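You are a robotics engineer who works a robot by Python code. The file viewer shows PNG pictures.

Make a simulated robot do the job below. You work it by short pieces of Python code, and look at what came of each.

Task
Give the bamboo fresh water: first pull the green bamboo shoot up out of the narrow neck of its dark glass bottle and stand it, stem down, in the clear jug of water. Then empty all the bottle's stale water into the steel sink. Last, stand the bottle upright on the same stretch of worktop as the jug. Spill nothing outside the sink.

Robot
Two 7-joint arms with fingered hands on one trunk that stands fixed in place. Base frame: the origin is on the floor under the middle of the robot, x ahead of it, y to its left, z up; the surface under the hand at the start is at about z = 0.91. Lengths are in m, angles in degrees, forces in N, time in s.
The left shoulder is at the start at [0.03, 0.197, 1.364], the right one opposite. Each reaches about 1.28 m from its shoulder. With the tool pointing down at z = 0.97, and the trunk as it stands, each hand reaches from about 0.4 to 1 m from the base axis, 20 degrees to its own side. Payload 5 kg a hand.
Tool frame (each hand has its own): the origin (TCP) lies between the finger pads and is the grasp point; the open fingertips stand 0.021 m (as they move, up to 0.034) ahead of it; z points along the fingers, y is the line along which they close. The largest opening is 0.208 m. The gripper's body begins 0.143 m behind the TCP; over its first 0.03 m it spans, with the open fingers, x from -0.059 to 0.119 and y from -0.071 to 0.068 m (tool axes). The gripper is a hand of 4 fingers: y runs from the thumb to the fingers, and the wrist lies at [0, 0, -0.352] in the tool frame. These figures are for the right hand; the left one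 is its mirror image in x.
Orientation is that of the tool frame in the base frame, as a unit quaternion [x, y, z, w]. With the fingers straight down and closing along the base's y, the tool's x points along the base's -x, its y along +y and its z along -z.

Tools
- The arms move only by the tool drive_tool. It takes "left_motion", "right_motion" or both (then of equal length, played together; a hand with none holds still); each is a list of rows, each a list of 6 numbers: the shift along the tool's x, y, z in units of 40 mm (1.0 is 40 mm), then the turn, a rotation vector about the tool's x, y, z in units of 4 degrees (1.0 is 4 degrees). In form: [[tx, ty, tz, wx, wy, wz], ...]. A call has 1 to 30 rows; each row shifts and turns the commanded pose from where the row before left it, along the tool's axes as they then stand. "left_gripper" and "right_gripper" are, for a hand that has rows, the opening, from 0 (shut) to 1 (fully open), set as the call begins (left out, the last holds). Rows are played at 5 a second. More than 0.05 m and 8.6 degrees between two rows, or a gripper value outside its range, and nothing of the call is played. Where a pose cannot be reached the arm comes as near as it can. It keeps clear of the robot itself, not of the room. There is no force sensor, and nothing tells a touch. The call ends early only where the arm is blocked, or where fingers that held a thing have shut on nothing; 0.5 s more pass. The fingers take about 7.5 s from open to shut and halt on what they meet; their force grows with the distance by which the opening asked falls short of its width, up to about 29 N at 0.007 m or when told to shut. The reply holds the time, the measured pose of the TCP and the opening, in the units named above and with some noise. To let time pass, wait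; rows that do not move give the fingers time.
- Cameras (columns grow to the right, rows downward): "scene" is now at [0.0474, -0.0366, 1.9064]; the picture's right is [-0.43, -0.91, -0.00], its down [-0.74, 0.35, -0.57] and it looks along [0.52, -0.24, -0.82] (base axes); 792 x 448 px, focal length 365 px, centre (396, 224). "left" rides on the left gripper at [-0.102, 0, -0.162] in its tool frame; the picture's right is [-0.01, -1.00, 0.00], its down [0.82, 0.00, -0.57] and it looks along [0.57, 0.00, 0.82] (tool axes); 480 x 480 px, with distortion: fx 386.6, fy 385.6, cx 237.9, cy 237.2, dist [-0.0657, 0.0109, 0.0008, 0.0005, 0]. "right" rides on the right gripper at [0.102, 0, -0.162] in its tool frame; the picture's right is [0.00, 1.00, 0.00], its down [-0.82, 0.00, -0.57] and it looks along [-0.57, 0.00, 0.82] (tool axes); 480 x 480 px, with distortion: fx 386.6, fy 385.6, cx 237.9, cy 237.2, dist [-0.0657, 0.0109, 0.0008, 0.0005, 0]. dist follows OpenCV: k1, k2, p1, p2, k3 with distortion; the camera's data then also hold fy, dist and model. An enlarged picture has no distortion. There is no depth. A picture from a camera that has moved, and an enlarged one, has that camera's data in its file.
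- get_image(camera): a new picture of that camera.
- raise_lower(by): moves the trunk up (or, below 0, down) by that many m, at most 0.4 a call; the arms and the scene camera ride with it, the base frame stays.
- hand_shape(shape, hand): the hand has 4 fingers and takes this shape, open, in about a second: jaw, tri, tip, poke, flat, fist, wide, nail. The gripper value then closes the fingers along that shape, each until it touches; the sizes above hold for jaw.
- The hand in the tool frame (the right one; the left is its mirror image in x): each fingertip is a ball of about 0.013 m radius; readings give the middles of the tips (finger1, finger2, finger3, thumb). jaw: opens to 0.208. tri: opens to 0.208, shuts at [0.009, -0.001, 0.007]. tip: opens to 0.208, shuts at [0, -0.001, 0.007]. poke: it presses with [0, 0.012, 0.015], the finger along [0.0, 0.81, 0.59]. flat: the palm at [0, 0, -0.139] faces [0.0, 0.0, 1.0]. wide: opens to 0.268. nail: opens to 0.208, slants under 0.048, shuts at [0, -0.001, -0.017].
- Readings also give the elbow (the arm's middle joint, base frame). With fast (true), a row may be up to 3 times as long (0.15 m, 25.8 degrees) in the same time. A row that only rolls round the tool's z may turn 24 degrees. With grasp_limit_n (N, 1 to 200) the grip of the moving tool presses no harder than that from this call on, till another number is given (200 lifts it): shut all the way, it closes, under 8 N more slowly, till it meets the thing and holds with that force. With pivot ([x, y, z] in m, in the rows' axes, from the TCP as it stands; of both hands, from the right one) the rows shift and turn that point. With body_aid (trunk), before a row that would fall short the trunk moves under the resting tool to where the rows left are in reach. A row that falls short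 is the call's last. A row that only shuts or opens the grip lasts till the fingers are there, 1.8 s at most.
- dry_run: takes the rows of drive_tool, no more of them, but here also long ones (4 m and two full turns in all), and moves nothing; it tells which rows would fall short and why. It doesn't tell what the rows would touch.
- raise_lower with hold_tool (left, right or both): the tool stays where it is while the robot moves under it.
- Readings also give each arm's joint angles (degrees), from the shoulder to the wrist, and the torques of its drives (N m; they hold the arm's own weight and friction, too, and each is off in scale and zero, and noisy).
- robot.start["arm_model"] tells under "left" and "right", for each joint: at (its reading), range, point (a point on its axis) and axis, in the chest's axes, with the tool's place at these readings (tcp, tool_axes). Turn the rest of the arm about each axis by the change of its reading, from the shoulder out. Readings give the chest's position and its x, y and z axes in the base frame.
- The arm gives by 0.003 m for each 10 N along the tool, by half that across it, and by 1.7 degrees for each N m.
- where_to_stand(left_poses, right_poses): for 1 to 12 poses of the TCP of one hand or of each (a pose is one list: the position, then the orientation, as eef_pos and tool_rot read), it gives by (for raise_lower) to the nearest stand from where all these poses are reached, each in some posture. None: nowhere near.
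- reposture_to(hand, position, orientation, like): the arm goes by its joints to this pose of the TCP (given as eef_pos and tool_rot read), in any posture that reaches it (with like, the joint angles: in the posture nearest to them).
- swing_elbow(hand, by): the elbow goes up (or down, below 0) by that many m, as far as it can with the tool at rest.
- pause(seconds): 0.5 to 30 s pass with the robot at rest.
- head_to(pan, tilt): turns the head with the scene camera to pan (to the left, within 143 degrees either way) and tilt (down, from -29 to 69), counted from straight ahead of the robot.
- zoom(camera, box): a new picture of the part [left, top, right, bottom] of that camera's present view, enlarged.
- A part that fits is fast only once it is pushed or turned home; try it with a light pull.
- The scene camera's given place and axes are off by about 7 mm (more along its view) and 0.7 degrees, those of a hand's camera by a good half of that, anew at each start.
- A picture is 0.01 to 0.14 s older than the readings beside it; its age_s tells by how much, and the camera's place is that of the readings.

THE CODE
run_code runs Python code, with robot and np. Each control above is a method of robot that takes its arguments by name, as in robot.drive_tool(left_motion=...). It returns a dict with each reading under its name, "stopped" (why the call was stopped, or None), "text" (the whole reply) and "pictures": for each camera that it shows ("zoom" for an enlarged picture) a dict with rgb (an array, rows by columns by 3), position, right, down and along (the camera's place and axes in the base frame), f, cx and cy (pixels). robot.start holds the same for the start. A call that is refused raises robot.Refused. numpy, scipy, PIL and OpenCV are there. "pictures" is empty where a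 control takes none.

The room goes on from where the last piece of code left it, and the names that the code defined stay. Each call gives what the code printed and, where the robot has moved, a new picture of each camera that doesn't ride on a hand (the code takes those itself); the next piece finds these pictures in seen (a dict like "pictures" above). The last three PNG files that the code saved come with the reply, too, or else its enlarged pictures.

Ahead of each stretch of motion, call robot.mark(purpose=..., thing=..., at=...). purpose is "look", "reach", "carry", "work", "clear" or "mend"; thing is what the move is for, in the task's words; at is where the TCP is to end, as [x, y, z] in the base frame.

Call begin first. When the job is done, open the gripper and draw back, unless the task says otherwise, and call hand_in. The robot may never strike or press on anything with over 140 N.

Request:
begin()

```text
The code runs in /workdir/runs/start0.
time_s: 0.0
left_eef_pos: [0.7504, 0.0114, 1.3772]
left_tool_rot: [0.002, 1.0, 0.0, -0.001]
left_finger_gap: 0.2079
left_shape: jaw
left_fingertips: [[-0.0367, 0.1172, 0.0081], [0.0, 0.1169, 0.0078], [0.0359, 0.1164, 0.0073], [-0.0003, -0.1198, 0.0063]]
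left_joint angles: [-29.9, 39.5, -13.4, 64.4, -10.5, 83.4, 110.7]
left_joint torques: [-14.82, -41.11, 6.9, -18.92, -0.07, 0.71, -0.06]
left_elbow: [0.3253, 0.1632, 1.7413]
right_eef_pos: [0.6455, -0.6484, 1.4348]
right_tool_rot: [0.0, 1.0, 0.0, -0.001]
right_finger_gap: 0.2081
right_shape: jaw
right_fingertips: [[0.0371, 0.116, 0.0093], [0.0004, 0.1164, 0.0092], [-0.0376, 0.1159, 0.0091], [-0.0002, -0.1188, 0.0056]]
right_joint angles: [25.7, 26.0, 2.7, 50.6, -19.6, 94.6, -116.4]
right_joint torques: [-13.54, -46.95, 6.62, -18.65, -0.15, -0.05, 0.12]
right_elbow: [0.2551, -0.4385, 1.715]
trunk travel left (down, up): [-0.216, 0.274]
chest position: [0.0055, -0.0032, 1.3617]
chest axes: [[1.0, -0.0002, -0.0041], [0.0002, 1.0, 0.002], [0.0041, -0.002, 1.0]]
head pan, tilt: [-25.1, 54.7]
at 0 s; pictures: scene
```

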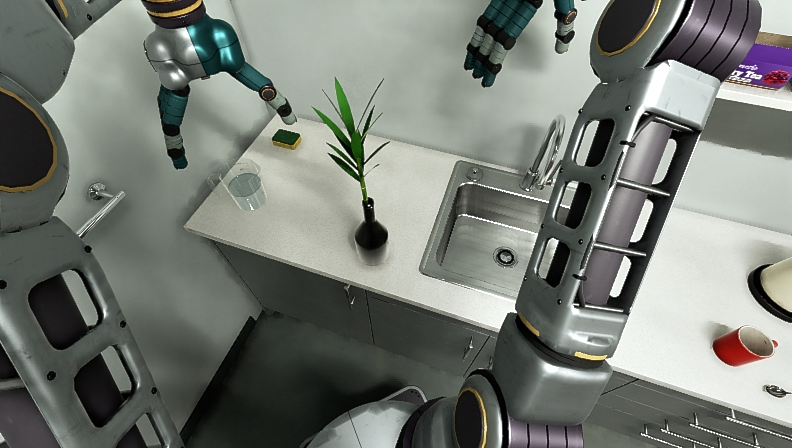

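```python
from PIL import Image
import json
S=robot.start
print(S.keys())
print(S['arm_model'])
p=S['pictures']['scene']
print({k:v for k,v in p.items() if k!='rgb'})
def save(p,name):
    Image.fromarray(np.asarray(p['rgb']).astype(np.uint8)).save(name)
z1=robot.zoom(camera='scene',box=[270,70,470,270])['pictures']['zoom']; save(z1,'z1.png')
print({k:v for k,v in z1.items() if k!='rgb'},z1['rgb'].shape)
L0=robot.get_image(camera='left')['pictures']['left']; save(L0,'l0.png')
R0=robot.get_image(camera='right')['pictures']['right']; save(R0,'r0.png')
print({k:v for k,v in L0.items() if k!='rgb'})
print({k:v for k,v in R0.items() if k!='rgb'})
```

```text
dict_keys(['stopped', 'text', 'time_s', 'left_eef_pos', 'left_tool_rot', 'left_finger_gap', 'left_shape', 'left_fingertips', 'left_joint angles', 'left_joint torques', 'left_elbow', 'right_eef_pos', 'right_tool_rot', 'right_finger_gap', 'right_shape', 'right_fingertips', 'right_joint angles', 'right_joint torques', 'right_elbow', 'trunk travel left (down, up)', 'chest position', 'chest axes', 'head pan, tilt', 'pictures', 'arm_model'])
{'left': {'at': [-29.95, 39.53, -13.43, 64.4, -10.46, 83.44, 110.75], 'range': [[-129.0, 129.0], [-84.0, 118.0], [-147.0, 147.0], [2.0, 147.0], [-164.0, 164.0], [-115.0, 115.0], [-172.0, 172.0]], 'point': [[0.0251, 0.1382, -0.1657], [0.0244, 0.1996, 0.0014], [0.1031, 0.195, 0.1214], [0.3197, 0.1679, 0.3789], [0.4581, 0.1238, 0.4061], [0.7372, 0.0177, 0.3742], [0.7377, 0.0175, 0.3042]], 'axis': [[-0.0038, 0.3448, 0.9387], [0.5004, 0.8134, -0.2967], [-0.5481, 0.0323, -0.8358], [0.3311, 0.926, -0.1813], [-0.9295, 0.3531, 0.1062], [0.3551, 0.9348, -0.0007], [-0.0073, 0.0035, 1.0]], 'slides': [False, False, False, False, False, False, False], 'tcp': [0.7398, 0.0165, 0.022], 'tool_axes': [[-1.0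, 0.0008, -0.0073], [0.0009, 1.0, -0.0035], [0.0073, -0.0035, -1.0]]}, 'right': {'at': [25.69, 26.0, 2.71, 50.65, -19.62, 94.61, -116.43], 'range': [[-129.0, 129.0], [-84.0, 118.0], [-147.0, 147.0], [2.0, 147.0], [-164.0, 164.0], [-115.0, 115.0], [-172.0, 172.0]], 'point': [[0.0251, -0.1335, -0.1651], [0.0244, -0.1942, 0.0022], [0.0806, -0.2638, 0.1144], [0.2477, -0.4339, 0.3535], [0.364, -0.508, 0.4064], [0.6318, -0.6413, 0.433], [0.6323, -0.6416, 0.363]], 'axis': [[0.0038, 0.341, -0.9401], [0.4323, 0.8471, 0.3091], [0.3919, -0.4852, 0.7817], [0.3934, 0.8564, 0.3344], [0.8916, -0.4441, 0.0886], [0.4459, 0.8951, -0.0001], [0.0073, -0.0037, -1.0]], 'slides': [False, False, False, False, False, False, False], 'tcp': [0.6343, -0.6426, 0.0809], 'tool_axes': [[-1.0, 0.0008, -0.0073], [0.0008, 1.0, -0.0037], [0.0073, -0.0037, -1.0]]}}
{'position': array([ 0.0474, -0.0366,  1.9064]), 'right': array([-4.251e-01, -9.052e-01, -1.000e-04]), 'down': array([-0.7414,  0.3482, -0.5736]), 'along': array([ 0.5193, -0.2438, -0.8191]), 'f': 364.7, 'cx': 396.0, 'cy': 224.0, 'age_s': 0.017}
{'position': array([ 0.0474, -0.0366,  1.9064]), 'right': array([-4.251e-01, -9.052e-01, -1.000e-04]), 'down': array([-0.7414,  0.3482, -0.5736]), 'along': array([ 0.5193, -0.2438, -0.8191]), 'f': 817.0, 'cx': 454.2, 'cy': 345.0, 'age_s': 0.017} (448, 792, 3)
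{'position': array([0.8532, 0.0097, 1.5378]), 'right': array([ 3.9e-03, -1.0e+00, -1.0e-04]), 'down': array([-0.8194, -0.0033,  0.5732]), 'along': array([-0.5732, -0.0021, -0.8194]), 'f': 386.6, 'cx': 237.9, 'cy': 237.2, 'fy': 385.6, 'dist': array([-0.0657,  0.0109,  0.0008,  0.0005,  0.    ]), 'model': 'radial', 'age_s': 0.034}
{'position': array([ 0.5435, -0.6475,  1.5963]), 'right': array([ 6.5e-03,  1.0e+00, -8.0e-04]), 'down': array([ 0.8215, -0.0049,  0.5702]), 'along': array([ 0.5702, -0.0044, -0.8215]), 'f': 386.6, 'cx': 237.9, 'cy': 237.2, 'fy': 385.6, 'dist': array([-0.0657,  0.0109,  0.0008,  0.0005,  0.    ]), 'model': 'radial', 'age_s': 0.029}
at 0 s; pictures: z1.png, l0.png, r0.png
```

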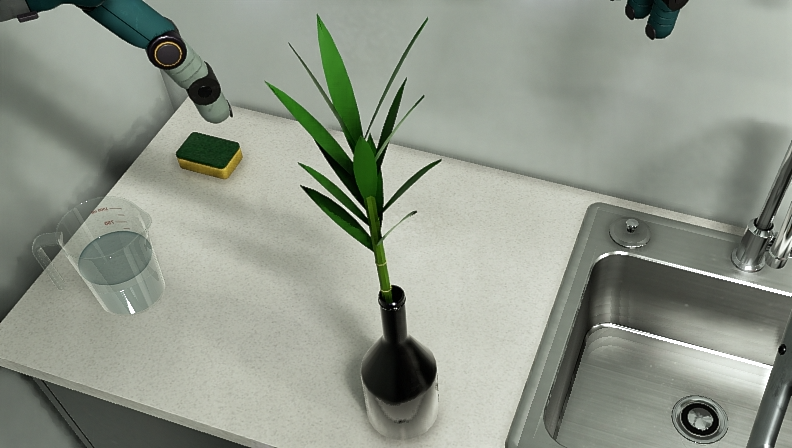

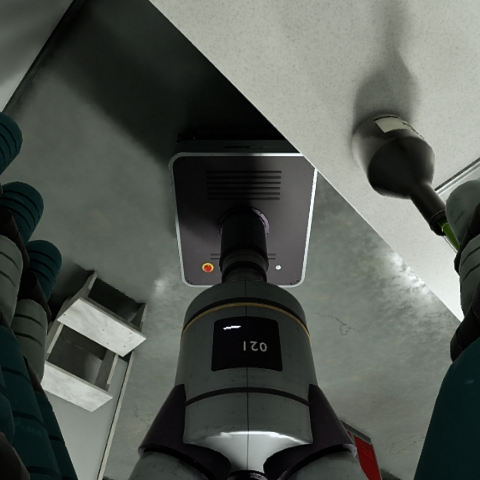

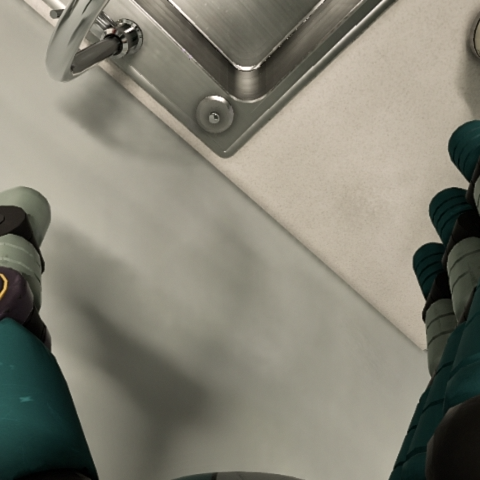

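```python
import cv2
from scipy.spatial.transform import Rotation as Rot
def ray(p,u,v):
    if 'dist' in p and p.get('dist') is not None:
        K=np.array([[p['f'],0,p['cx']],[0,p.get('fy',p['f']),p['cy']],[0,0,1]])
        x,y=cv2.undistortPoints(np.array([[[u,v]]],float),K,np.array(p['dist'],float))[0,0]
    else:
        x=(u-p['cx'])/p['f']; y=(v-p['cy'])/p.get('fy',p['f'])
    d=np.array(p['along'])+x*np.array(p['right'])+y*np.array(p['down'])
    return np.array(p['position']),d/np.linalg.norm(d)
def onz(p,u,v,z):
    o,d=ray(p,u,v); return o+d*(z-o[2])/d[2]
def proj(p,X):
    X=np.array(X,float)-np.array(p['position'])
    x=X@np.array(p['right']);y=X@np.array(p['down']);z=X@np.array(p['along'])
    x/=z;y/=z
    if 'dist' in p and p.get('dist') is not None:
        k1,k2,p1,p2,k3=p['dist'];r2=x*x+y*y;k=1+k1*r2+k2*r2*r2+k3*r2**3
        x,y=x*k+2*p1*x*y+p2*(r2+2*x*x), y*k+p1*(r2+2*y*y)+2*p2*x*y
    return np.array([p['cx']+p['f']*x,p['cy']+p.get('fy',p['f'])*y])
def tri(obs):
    A=np.zeros((3,3));b=np.zeros(3);rs=[]
    for p,u,v in obs:
        o,d=ray(p,u,v);M=np.eye(3)-np.outer(d,d);A+=M;b+=M@o;rs.append((o,d))
    X=np.linalg.solve(A,b)
    return X,[float(np.linalg.norm(np.cross(X-o,d))) for o,d in rs]
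np.set_printoptions(precision=4,suppress=True)
P0=S['pictures']['scene']
zb=robot.zoom(camera='scene',box=[320,180,420,280])['pictures']['zoom']; save(zb,'zb.png')
zj=robot.zoom(camera='scene',box=[190,145,290,220])['pictures']['zoom']; save(zj,'zj.png')
zl=robot.zoom(camera='left',box=[320,100,480,260])['pictures']['zoom']; save(zl,'zl.png')
for n,(u,v) in dict(cornerFL=(184,229),cornerBL=(279,114),front=(500,332),sinkFL=(419,272),sinkBL=(458,160),drain=(505,257),jug=(250,203),bottle=(372,255)).items():
    print(n,onz(P0,u,v,0.91))
```

```text
cornerFL [0.9587 0.3094 0.91  ]
cornerBL [ 1.4035 -0.1267  0.91  ]
front [ 0.2273 -0.4384  0.91  ]
sinkFL [ 0.4872 -0.3207  0.91  ]
sinkBL [ 0.8478 -0.6729  0.91  ]
drain [ 0.4194 -0.5889  0.91  ]
jug [0.9755 0.0883 0.91  ]
bottle [ 0.6034 -0.2141  0.91  ]
at 0 s; pictures: zb.png, zj.png, zl.png
```

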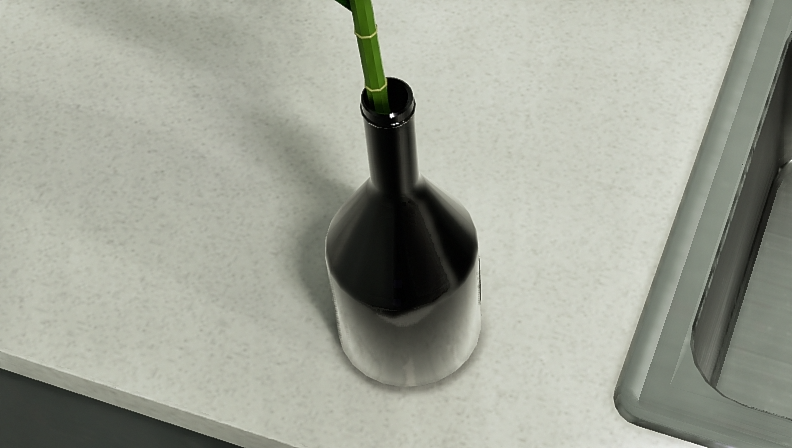

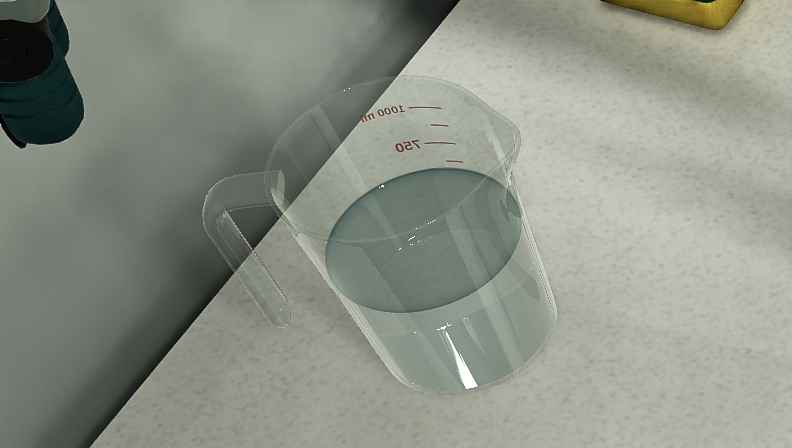

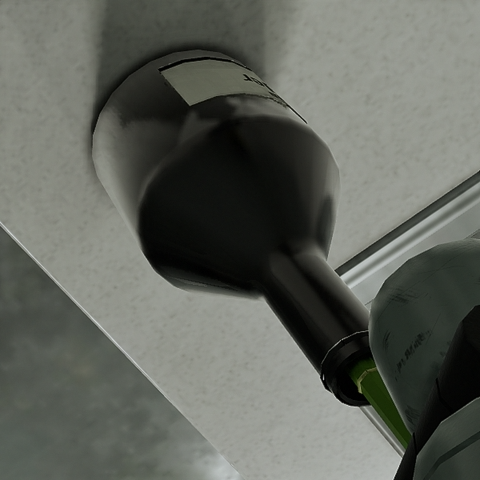

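```python
zs=robot.zoom(camera='scene',box=[325,145,405,220])['pictures']['zoom']; save(zs,'zs.png')
zl2=robot.zoom(camera='left',box=[400,185,480,265])['pictures']['zoom']; 
Image.fromarray(np.clip(255*(zl2['rgb']/255.)**0.6,0,255).astype(np.uint8)).resize((960,960),Image.BICUBIC).save('zl2.png')
zt=robot.zoom(camera='scene',box=[290,68,410,188])['pictures']['zoom']; save(zt,'zt.png')
print(tri([(zb,388,100),(zl,358,372)]))
```

```text
(array([ 0.6122, -0.2251,  1.1651]), [0.003978188402970828, 0.003978188402970864])
at 0 s; pictures: zs.png, zl2.png, zt.png
```

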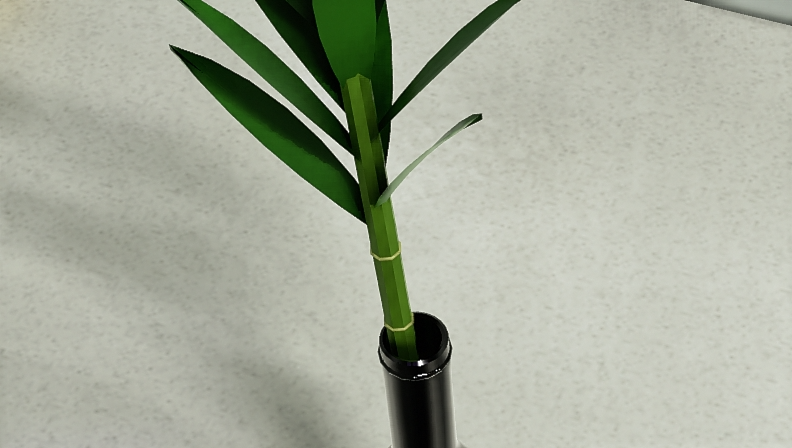

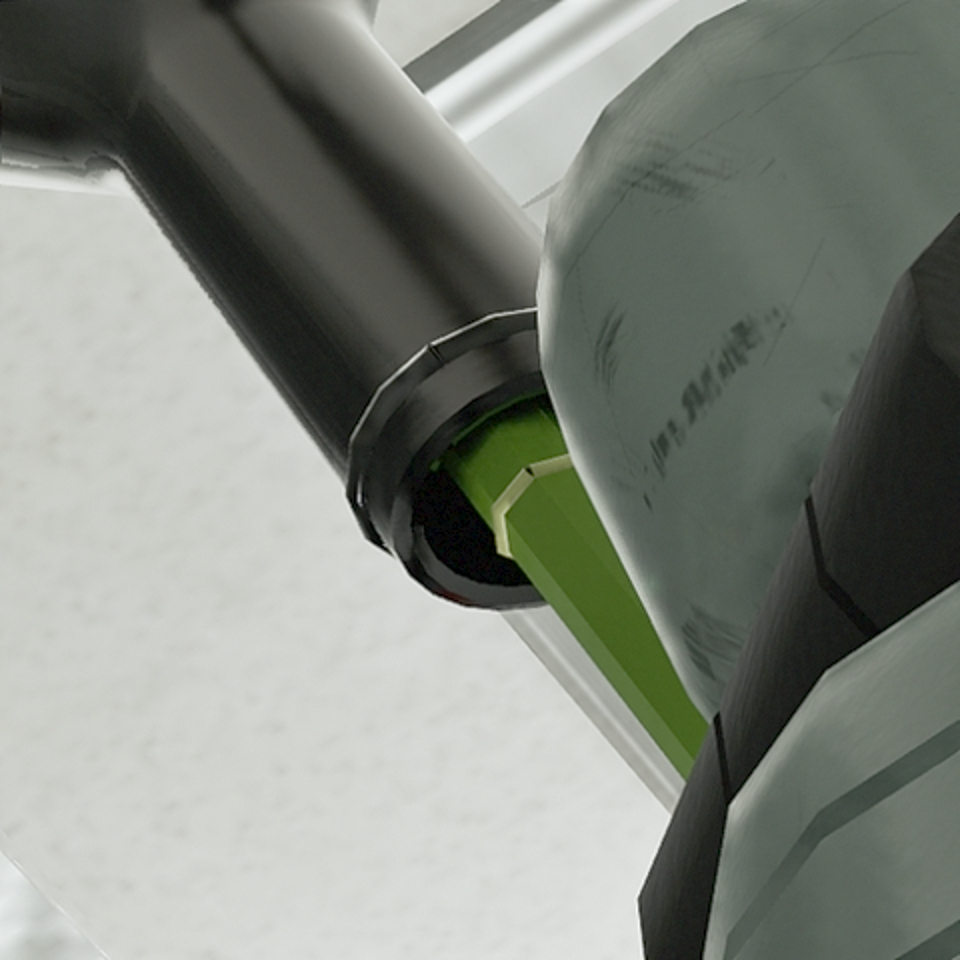

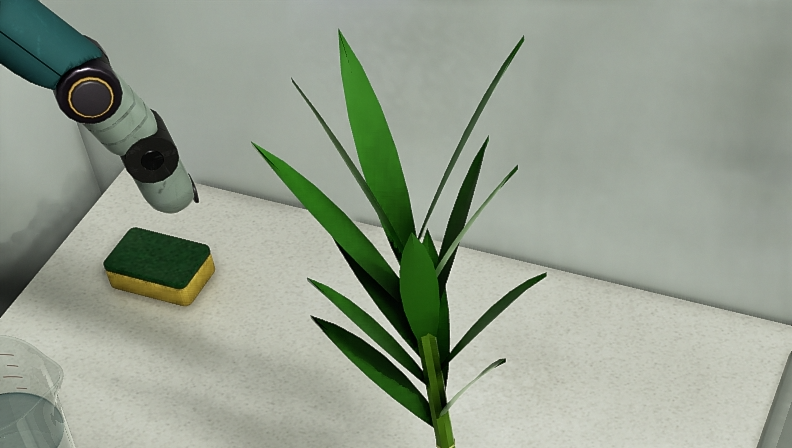

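```python
print('mouth',tri([(zs,415,338),(zl2,255,247)]))
print('node',tri([(zs,398,322),(zl2,279,261)]))
# counter front edge in both cameras
for z in (0.90,0.91,0.92):
    a=onz(zb,0,353,z);b=onz(zb,293,447,z);c=onz(L0,149,0,z);d=onz(L0,459,319,z)
    t=(b-a)/np.linalg.norm(b-a);n=np.array([-t[1],t[0],0])
    print(z,a,b,c,d,(c-a)@n,(d-a)@n,np.degrees(np.arctan2(t[1],t[0])),np.degrees(np.arctan2((d-c)[1],(d-c)[0])))
def onvert(p,u,v,xy):
    o,d=ray(p,u,v); t=((np.array(xy)-o[:2])@d[:2])/(d[:2]@d[:2]); return o+t*d
for n,(u,v) in dict(node1=(398,322),node2=(385,252),leaf1=(372,220),leaf2=(378,200),top=(357,80)).items():
    print(n,onvert(zs,u,v,(0.618,-0.222)))
print('leaf top',onvert(zt,340,30,(0.63,-0.21)))
for n,(u,v) in dict(sinkBR=(226,158),sinkR=(393,0),faucet=(127,37),wall1=(215,165),wall2=(424,350)).items():
    print(n,onz(R0,u,v,0.91))
zk=robot.zoom(camera='scene',box=[400,105,620,325])['pictures']['zoom']; save(zk,'zk.png')
zr=robot.zoom(camera='right',box=[0,0,240,240])['pictures']['zoom']; save(zr,'zr.png')
```

```text
mouth (array([ 0.6119, -0.2251,  1.1685]), [0.003962928297470737, 0.0039629282974706515])
node (array([ 0.6159, -0.2212,  1.1796]), [0.006101208179480905, 0.006101208179480911])
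0.9 [0.7176 0.0479 0.9   ] [ 0.5613 -0.1131  0.9   ] [0.8237 0.1375 0.9   ] [ 0.1664 -0.5298  0.9   ] 0.013653149953956289 0.006990163743334263 -134.16014210948498 -134.56772493457055
0.91 [0.7109 0.047  0.91  ] [ 0.5562 -0.1124  0.91  ] [0.8242 0.1355 0.91  ] [ 0.1772 -0.5213  0.91  ] 0.019573889560744014 0.013015371619338481 -134.16014210948498 -134.56772493457058
0.92 [0.7043 0.0462 0.92  ] [ 0.5511 -0.1116  0.92  ] [0.8246 0.1335 0.92  ] [ 0.188  -0.5128  0.92  ] 0.025494629167531816 0.019040579495342668 -134.16014210948498 -134.56772493457055
node1 [ 0.6194 -0.2175  1.1705]
node2 [ 0.6201 -0.2154  1.2171]
leaf1 [ 0.6211 -0.2117  1.2377]
leaf2 [ 0.6202 -0.2149  1.2492]
top [ 0.621  -0.2123  1.3168]
leaf top [ 0.6351 -0.1907  1.5197]
sinkBR [ 0.8364 -0.6726  0.91  ]
sinkR [ 0.5718 -0.4077  0.91  ]
faucet [ 0.6235 -0.828   0.91  ]
wall1 [ 0.8506 -0.694   0.91  ]
wall2 [ 1.4049 -0.137   0.91  ]
at 0 s; pictures: zk.png, zr.png
```

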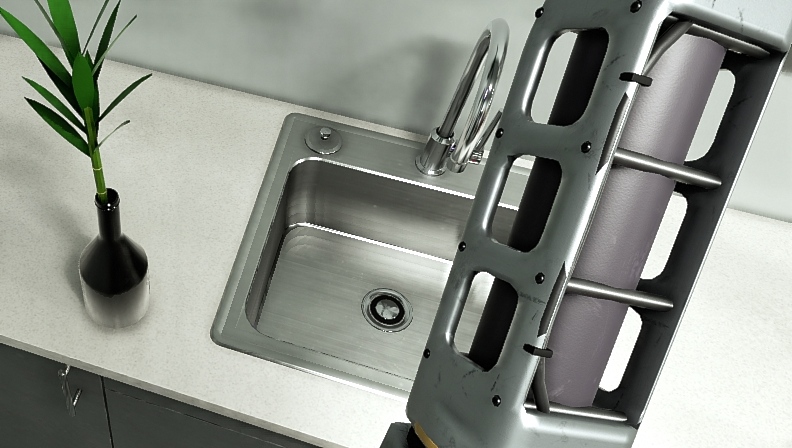

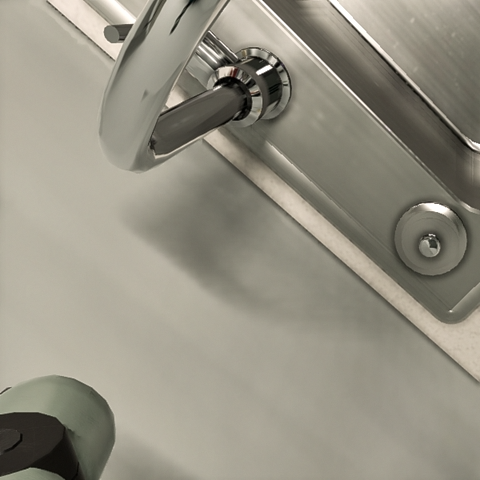

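```python
def tips(r,h):
    R=Rot.from_quat(r[h+'_tool_rot']).as_matrix()
    return np.array(r[h+'_eef_pos'])+np.array(r[h+'_fingertips'])@R.T
def draw(p,pts,name,rad=0.013,scale=1,lines=None,gamma=1.0):
    im=np.ascontiguousarray((255*(np.asarray(p['rgb'])/255.)**gamma).astype(np.uint8))
    if scale!=1: im=cv2.resize(im,None,fx=scale,fy=scale,interpolation=cv2.INTER_CUBIC)
    for X in pts:
        z=(np.array(X)-p['position'])@p['along']
        if z<=0.01: continue
        uv=proj(p,X)*scale
        if np.abs(uv).max()>1e4: continue
        cv2.circle(im,(int(round(uv[0])),int(round(uv[1]))),max(1,int(round(rad*p['f']/z*scale))),(255,0,0),1,cv2.LINE_AA)
    for ln in (lines or []):
        uv=np.array([proj(p,X)*scale for X in ln])
        cv2.polylines(im,[np.round(uv*16).astype(np.int32)],False,(255,0,0),1,cv2.LINE_AA,4)
    Image.fromarray(im).save(name)
za=robot.zoom(camera='scene',box=[150,90,310,180])['pictures']['zoom']
zc=robot.zoom(camera='scene',box=[450,20,590,100])['pictures']['zoom']
draw(za,tips(S,'left'),'a.png',gamma=0.7);draw(zc,tips(S,'right'),'b.png',gamma=0.7)
draw(L0,tips(S,'left'),'c1.png');draw(R0,tips(S,'right'),'c2.png')
Image.fromarray(np.hstack([np.array(Image.open('c1.png')),np.array(Image.open('c2.png'))])).save('c.png')
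r=robot.dry_run(right_motion=[[0,0,1,0,0,10]])
print(r)
```

```text
{'stopped': None, 'text': 'every row is in reach\nright fingertips at the last pose, as now bent (base frame): [[0.691, -0.534, 1.387], [0.719, -0.558, 1.387], [0.747, -0.582, 1.387], [0.568, -0.738, 1.39]]', 'every row is in reach': '', 'right fingertips at the last pose, as now bent (base frame)': [[0.691, -0.534, 1.387], [0.719, -0.558, 1.387], [0.747, -0.582, 1.387], [0.568, -0.738, 1.39]], 'pictures': {}}
at 0 s; pictures: scene, c1.png, c2.png, c.png
```

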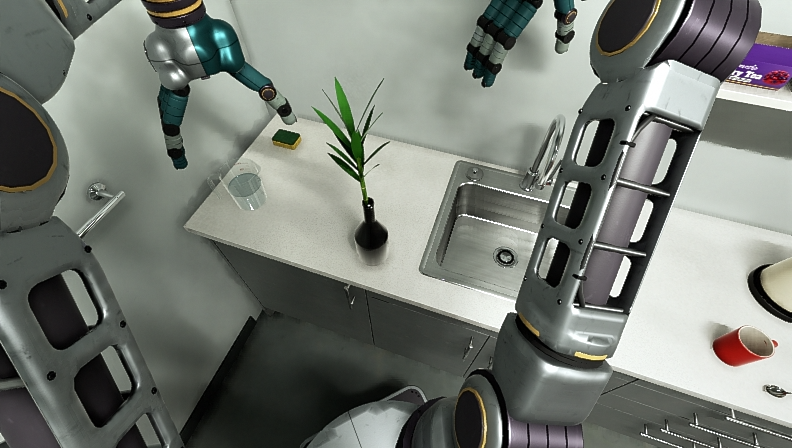

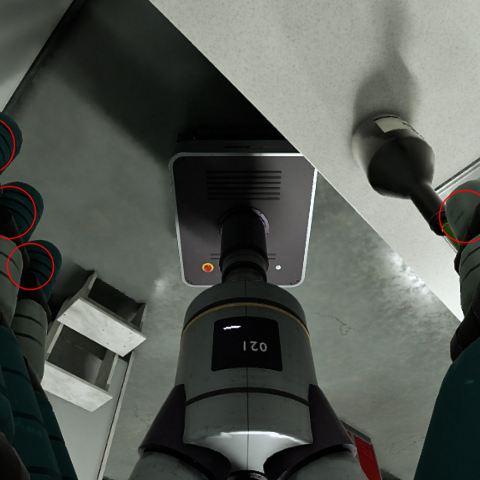

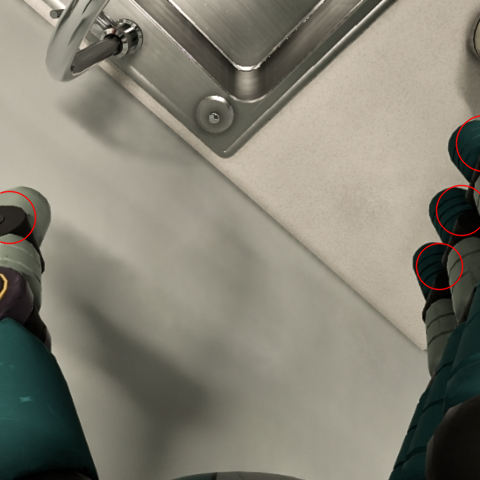

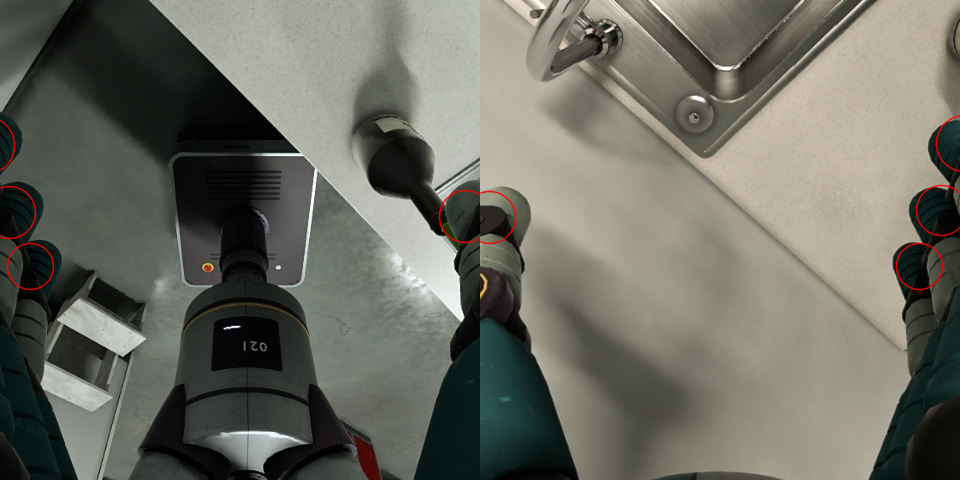

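View /workdir/runs/start0/a.png

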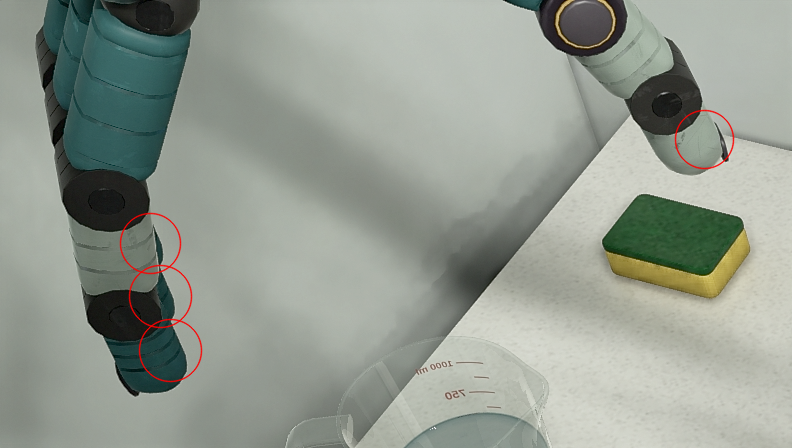

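View /workdir/runs/start0/b.png

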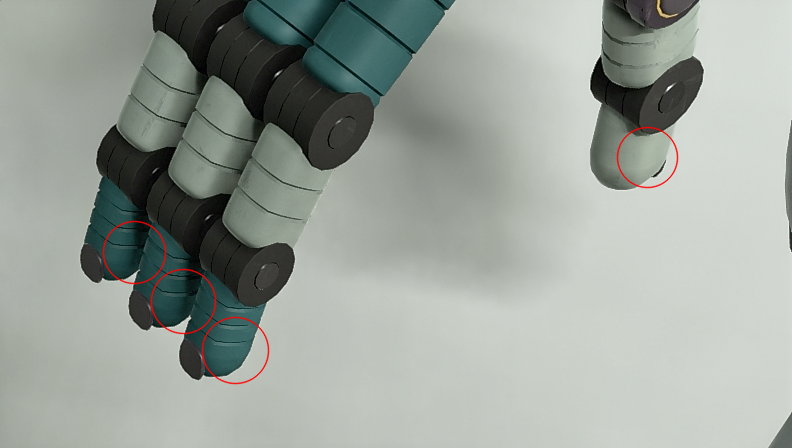

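```python
from scipy.optimize import least_squares
def corr(p,c):
    # c: 6-vector, shift and turn in the camera's own axes
    A=np.array([p['right'],p['down'],p['along']]).T
    A2=A@Rot.from_rotvec(c[3:]).as_matrix()
    q=dict(p);q['position']=np.array(p['position'])+A@c[:3];q['right'],q['down'],q['along']=A2.T
    return q
tl,tr=tips(S,'left'),tips(S,'right')
known=[('s',za,691,143,tl[3],.002),('s',za,152,360,tl[2],.002),('s',zc,622,158,tr[3],.002),('s',zc,217,345,tr[0],.002),('s',zc,163,297,tr[1],.002),('s',zc,114,250,tr[2],.002),
 ('l',L0,470,208,tl[3],.003),('l',L0,17,208,tl[1],.003),('l',L0,37,263,tl[2],.003),
 ('r',R0,22,213,tr[3],.003),('r',R0,455,212,tr[1],.004),('r',R0,436,265,tr[2],.004)]
shared=[[('s',zs,415,338),('l',zl2,255,247)],[('s',zs,398,322),('l',zl2,279,261)],
 [('s',zk,325,131),('r',zr,429,245)],[('s',zk,323,141),('r',zr,431,238)],[('s',zk,288,114),('r',zr,452,322)]]
def perp(p,u,v,X):
    o,d=ray(p,u,v);return np.cross(X-o,d)
def BA():
    def res(x):
        C=dict(s=x[0:6],l=x[6:12],r=x[12:18]);zc_=x[18];out=[]
        out+=list(C['s'][:3]/[.004,.004,.007])+list(C['s'][3:]/np.radians(.45))
        for k in 'lr': out+=list(C[k][:3]/[.0025,.0025,.004])+list(C[k][3:]/np.radians(.27))
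        out.append((zc_-0.91)/0.006)
        for k,p,u,v,X,s in known: out+=list(perp(corr(p,C[k]),u,v,X)/s)
        for ob in shared:
            o2=[(corr(p,C[k]),u,v) for k,p,u,v in ob];X,_=tri(o2)
            for q,u,v in o2: out+=list(perp(q,u,v,X)/.001)
        a=onz(corr(zb,C['s']),0,353,zc_);b=onz(corr(zb,C['s']),293,447,zc_);c=onz(corr(L0,C['l']),149,0,zc_);d=onz(corr(L0,C['l']),459,319,zc_)
        t=(d-c)/np.linalg.norm(d-c);n=np.array([-t[1],t[0],0])
        out+=[(a-c)@n/.002,(b-c)@n/.002]
        return np.array(out)
    x0=np.zeros(19);x0[18]=.91
    s=least_squares(res,x0,x_scale=0.005,diff_step=None)
    x=s.x;return dict(s=x[0:6],l=x[6:12],r=x[12:18]),x[18],s
CAL,ZC,s=BA()
for k in CAL: print(k,CAL[k][:3],np.degrees(CAL[k][3:]))
print(ZC,2*s.cost,s.fun[-2:])
for ob in shared: print(tri([(corr(p,CAL[k]),u,v) for k,p,u,v in ob]))
cs=lambda p:corr(p,CAL['s']); cl=lambda p:corr(p,CAL['l']); cr=lambda p:corr(p,CAL['r'])
```

```text
s [-0.0005  0.0004  0.0014] [0.0858 0.3767 0.4684]
l [-0.0023  0.0019  0.0005] [-0.2154 -0.2713  0.0111]
r [-0.001   0.0007 -0.0043] [-0.1638 -0.0051 -0.0652]
0.9030322121231362 21.27823902025019 [-0.299  -0.3457]
(array([ 0.6078, -0.2266,  1.169 ]), [0.0010192576863374573, 0.0010192576863373804])
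(array([ 0.6118, -0.2227,  1.18  ]), [0.0011460461266572888, 0.0011460461266573484])
(array([ 0.7493, -0.6921,  0.9431]), [0.00021529679507521974, 0.00021529679507514734])
(array([ 0.7498, -0.6923,  0.9176]), [0.0009857447417662905, 0.0009857447417665436])
(array([ 0.8363, -0.674 ,  0.9137]), [0.0009449632914705742, 0.0009449632914707675])
at 0 s; pictures: none, as the robot has not moved
```

```python
ZC=0.907
def circ(c,z,r,n=48): return [np.array([c[0]+r*np.cos(a),c[1]+r*np.sin(a),z]) for a in np.linspace(0,2*np.pi,n+1)]
def fitcirc(p,uvs,z):
    Q=np.array([onz(p,u,v,z)[:2] for u,v in uvs])
    s=least_squares(lambda x:np.linalg.norm(Q-x[:2],axis=1)-x[2],[*Q.mean(0),.05]);return s.x,np.abs(s.fun).max()
print('bottle base scene',fitcirc(cs(zb),[(341,345),(352,367),(375,382),(410,387),(445,378),(468,358),(480,330)],ZC+.003))
print('bottle base left',fitcirc(cl(zl),[(97,175),(92,140),(110,95),(150,62),(200,49),(235,58)],ZC+.003))
print('jug base',fitcirc(cs(zj),[(397,377),(420,390),(455,394),(500,383),(535,358),(555,325)],ZC))
for z in (1.03,1.04,1.05,1.06,1.07):
    print('jug rim',z,fitcirc(cs(zj),[(266,172),(285,128),(330,94),(400,75),(450,83),(300,231),(350,241),(420,230),(480,195)],z))
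B=np.array([0.608,-0.2266])
prof=[(ZC,.047),(1.04,.047),(1.10,.015),(1.169,.014)]
draw(cs(zb),[],'a.png',lines=[circ(B,z,r) for z,r in prof]);draw(cl(zl),[],'b.png',lines=[circ(B,z,r) for z,r in prof],gamma=.7)
O=onz(cs(P0),184,229,ZC);e=onz(cl(L0),459,319,ZC)-onz(cl(L0),149,0,ZC);U=e/np.linalg.norm(e);W=np.array([-U[1],U[0],0])
print(O,U,W)
uw=lambda X:np.array([(np.array(X)-O)@U,(np.array(X)-O)@W,X[2]])
xyz=lambda u,w,z:np.array([*(O+u*U+w*W)[:2],z])
print('bottle',uw([*B,ZC]))
for n,(u,v) in dict(outerFL=(210,343),basinL1=(247,305),basinL2=(283,180),basinF1=(275,340),basinF2=(413,381),basinB1=(320,158),basinB2=(475,200),fauc=(431,164)).items(): print(n,uw(onz(cs(zk),u,v,0.912)))
for z in (.72,.75,.78): print('drain',uw(onz(cs(zk),387,310,z)))
for z in (1.05,1.1,1.15,1.2): print('spout',uw(onz(cs(zk),457,165,z)))
for z in (1.2,1.25,1.3): print('arc top',uw(onz(cs(zk),498,22,z)),uw(onz(cr(zr),125,150,z)),uw(onz(cr(zr),190,0,z)))
print('sponge',uw(onz(cs(P0),287,142,.92)),'mug',uw(onz(cs(P0),730,350,.91)),'backcorner',uw(onz(cs(P0),279,114,ZC)))
```

```text
bottle base scene (array([ 0.6102, -0.2269,  0.0503]), np.float64(0.0007868902525671462))
bottle base left (array([ 0.6081, -0.2305,  0.0506]), np.float64(0.00036423523453506246))
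jug base (array([0.9929, 0.0673, 0.0503]), np.float64(0.00031408631196824105))
jug rim 1.03 (array([1.0151, 0.0688, 0.0626]), np.float64(0.002427229500810063))
jug rim 1.04 (array([1.004 , 0.0676, 0.0619]), np.float64(0.002399491973496308))
jug rim 1.05 (array([0.993 , 0.0664, 0.0612]), np.float64(0.002371754446100445))
jug rim 1.06 (array([0.9819, 0.0652, 0.0605]), np.float64(0.0023440169178264095))
jug rim 1.07 (array([0.9709, 0.064 , 0.0598]), np.float64(0.0023162793908100623))
[0.9659 0.2996 0.907 ] [-0.7038 -0.7104  0.    ] [ 0.7104 -0.7038  0.    ]
bottle [0.6257 0.116  0.907 ]
outerFL [0.7831 0.0931 0.912 ]
basinL1 [0.818  0.1743 0.912 ]
basinL2 [0.8109 0.4368 0.912 ]
basinF1 [0.8736 0.1296 0.912 ]
basinF2 [1.0783 0.13   0.912 ]
basinB1 [0.861  0.5077 0.912 ]
basinB2 [1.1306 0.5001 0.912 ]
fauc [1.0493 0.5576 0.912 ]
drain [1.0506 0.3617 0.72  ]
drain [1.0464 0.342  0.75  ]
drain [1.0422 0.3224 0.78  ]
spout [1.064  0.4332 1.05  ]
spout [1.0535 0.3836 1.1   ]
spout [1.043  0.3339 1.15  ]
spout [1.0325 0.2843 1.2   ]
arc top [1.0588 0.5858 1.2   ] [1.0452 0.5469 1.2   ] [1.0562 0.4679 1.2   ]
arc top [1.0465 0.5147 1.25  ] [1.0361 0.5243 1.25  ] [1.0457 0.4551 1.25  ]
arc top [1.0341 0.4437 1.3   ] [1.0269 0.5016 1.3   ] [1.0352 0.4424 1.3   ]
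sponge [0.1285 0.4714 0.92  ] mug [1.6402 0.1467 0.91  ] backcorner [0.0024 0.6254 0.907 ]
at 0 s; pictures: a.png, b.png
```

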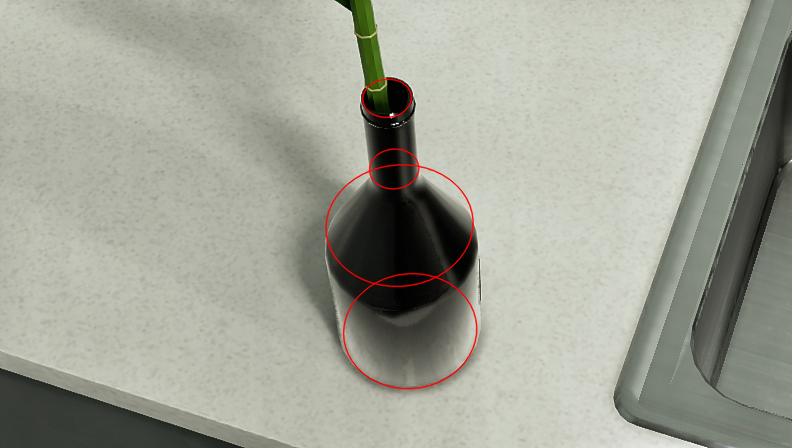

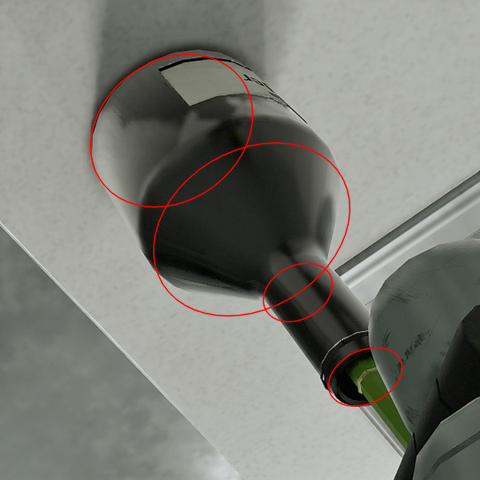

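```python
B=np.array([0.609,-0.228])
prof=[(ZC+.003,.0505),(1.005,.0505),(1.02,.049),(1.088,.015),(1.169,.014)]
draw(cs(zb),[],'a.png',lines=[circ(B,z,r) for z,r in prof],gamma=.6,scale=1.5);draw(cl(zl),[],'b.png',lines=[circ(B,z,r) for z,r in prof],gamma=.5,scale=2)
AM=S['arm_model']
def chest(r): return np.array(r['chest position']),np.array(r['chest axes']).T
def fk(h,q,ch=None):
    m=AM[h];R=np.eye(3);t=np.zeros(3);pts=[];axs=[]
    for i in range(7):
        p=np.array(m['point'][i]);a=np.array(m['axis'][i]);a=a/np.linalg.norm(a)
        pts.append(R@p+t);axs.append(R@a)
        Ri=Rot.from_rotvec(a*np.radians(q[i]-m['at'][i])).as_matrix()
        t=t+R@(p-Ri@p);R=R@Ri
    P=R@np.array(m['tcp'])+t;T=R@np.array(m['tool_axes']).T
    c,A=ch if ch is not None else chest(S)
    return c+A@P,A@T,c+np.array(pts)@A.T,np.array(axs)@A.T
for h in ('left','right'):
    P,T,pts,_=fk(h,S[h+'_joint angles']);print(P,S[h+'_eef_pos'],Rot.from_matrix(T).as_quat(),pts[3])
def ik(h,P,T,q0,ch=None,it=60,null=0.0):
    q=np.array(q0,float);lo,hi=np.array(AM[h]['range']).T
    for k in range(it):
        p,t,pts,axs=fk(h,q,ch)
        e=np.r_[P-p,0.3*Rot.from_matrix(T@t.T).as_rotvec()]
        if np.linalg.norm(e)<1e-4 and k>0: break
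        J=np.vstack([np.cross(axs,p-pts).T,0.3*axs.T])
        dq=J.T@np.linalg.solve(J@J.T+1e-4*np.eye(6),e)
        m=np.abs(dq).max()
        if m>0.3: dq*=0.3/m
        q=np.clip(q+np.degrees(dq),lo,hi)
    return q,np.linalg.norm(e)
def ori(h,yaw,pitch=0,roll=0):
    # fingers along yaw, pitched down, hand camera on top
    y,p=np.radians([yaw,pitch]);z=np.array([np.cos(y)*np.cos(p),np.sin(y)*np.cos(p),-np.sin(p)])
    up=np.array([np.cos(y)*np.sin(p),np.sin(y)*np.sin(p),np.cos(p)])
    x=up if h=='right' else -up
    return np.array([x,np.cross(z,x),z]).T@Rot.from_euler('z',roll,degrees=True).as_matrix()
rng=np.random.default_rng(0)
def sols(h,P,T,dz=0,n=25):
    c,A=chest(S);ch=(c+[0,0,dz],A);lo,hi=np.array(AM[h]['range']).T;out=[]
    for i in range(n):
        q,e=ik(h,np.array(P),T,rng.uniform(lo,hi)*0.8,ch)
        if e<1e-3: out.append((np.minimum(q-lo,hi-q).min(),q,fk(h,q,ch)[2][3]))
    out.sort(key=lambda a:-a[0]);return out
for yaw in (-45,-20,0,20,45):
  for pitch in (10,):
    o=sols('right',[*B,.97],ori('right',yaw,pitch))
    print(yaw,pitch,robot.where_to_stand(right_poses=[[*B,.97,*Rot.from_matrix(ori('right',yaw,pitch)).as_quat()]])['text'])
    for a in o[:4]: print('   ',round(a[0]),a[1].round(),a[2].round(2))
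```

```text
[0.7458 0.0136 1.3809] [0.7504, 0.0114, 1.3772] [ 0.0007  1.     -0.0008  0.0021] [0.3268 0.1642 1.7397]
[ 0.6401 -0.6464  1.439 ] [0.6455, -0.6484, 1.4348] [ 0.001   1.     -0.0009  0.0021] [ 0.2545 -0.4379  1.7133]
-45 10 by: 0.0
    24 [-30.  82. -12. 123.  73. -90. 103.] [0.45 0.01 1.47]
    4 [  -9.   81.    5.  123. -120.  111.  -87.] [ 0.5  -0.14  1.42]
    0 [  -4.   81.    8.  123. -123.  115.  -89.] [ 0.51 -0.17  1.41]
    0 [  -4.   81.    8.  123. -123.  115.  -89.] [ 0.51 -0.17  1.41]
-20 10 by: 0.0
    11 [  74.  106.   38.  136.  -45. -100.    1.] [ 0.18 -0.54  1.06]
    11 [ -27.   87.  -22.  136. -137.  103.  -65.] [ 0.47 -0.01  1.42]
    11 [-32.  89. -25. 136.  46. -98. 120.] [0.45 0.04 1.42]
    11 [-41.  93. -30. 136.  50. -91. 127.] [0.41 0.1  1.4 ]
0 10 by: 0.0
    8 [ 74.  85.  30. 139. -46. -79.  18.] [ 0.18 -0.63  1.21]
    8 [  45.   75.   10.  139.  143.  101. -138.] [ 0.37 -0.54  1.33]
    8 [  39.   74.    6.  139.  146.  105. -133.] [ 0.4  -0.51  1.35]
    8 [  35.   74.    3.  139.  148.  107. -129.] [ 0.42 -0.48  1.36]
20 10 by: 0.0
    14 [ 50.  64.   4. 133. -59. -79.  53.] [ 0.32 -0.58  1.41]
    14 [ 95.  85.  44. 133. -58. -34.  22.] [ 0.02 -0.65  1.21]
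    14 [111. 104.  56. 133. -20. -15. -30.] [-0.1  -0.56  1.08]
    14 [  58.   65.   11.  133.  120.   72. -131.] [ 0.28 -0.61  1.39]
45 10 by: 0.0
    29 [ 65.  60.  19. 118. -99. -51.  81.] [ 0.23 -0.63  1.42]
    29 [  54.   58.    6.  118.   87.   61. -101.] [ 0.29 -0.59  1.45]
    29 [  48.   58.    0.  118.   89.   66. -101.] [ 0.31 -0.57  1.46]
    25 [ 23.  63. -28. 118. 102.  90. -99.] [ 0.43 -0.44  1.47]
at 0 s; pictures: scene, a.png, b.png
```

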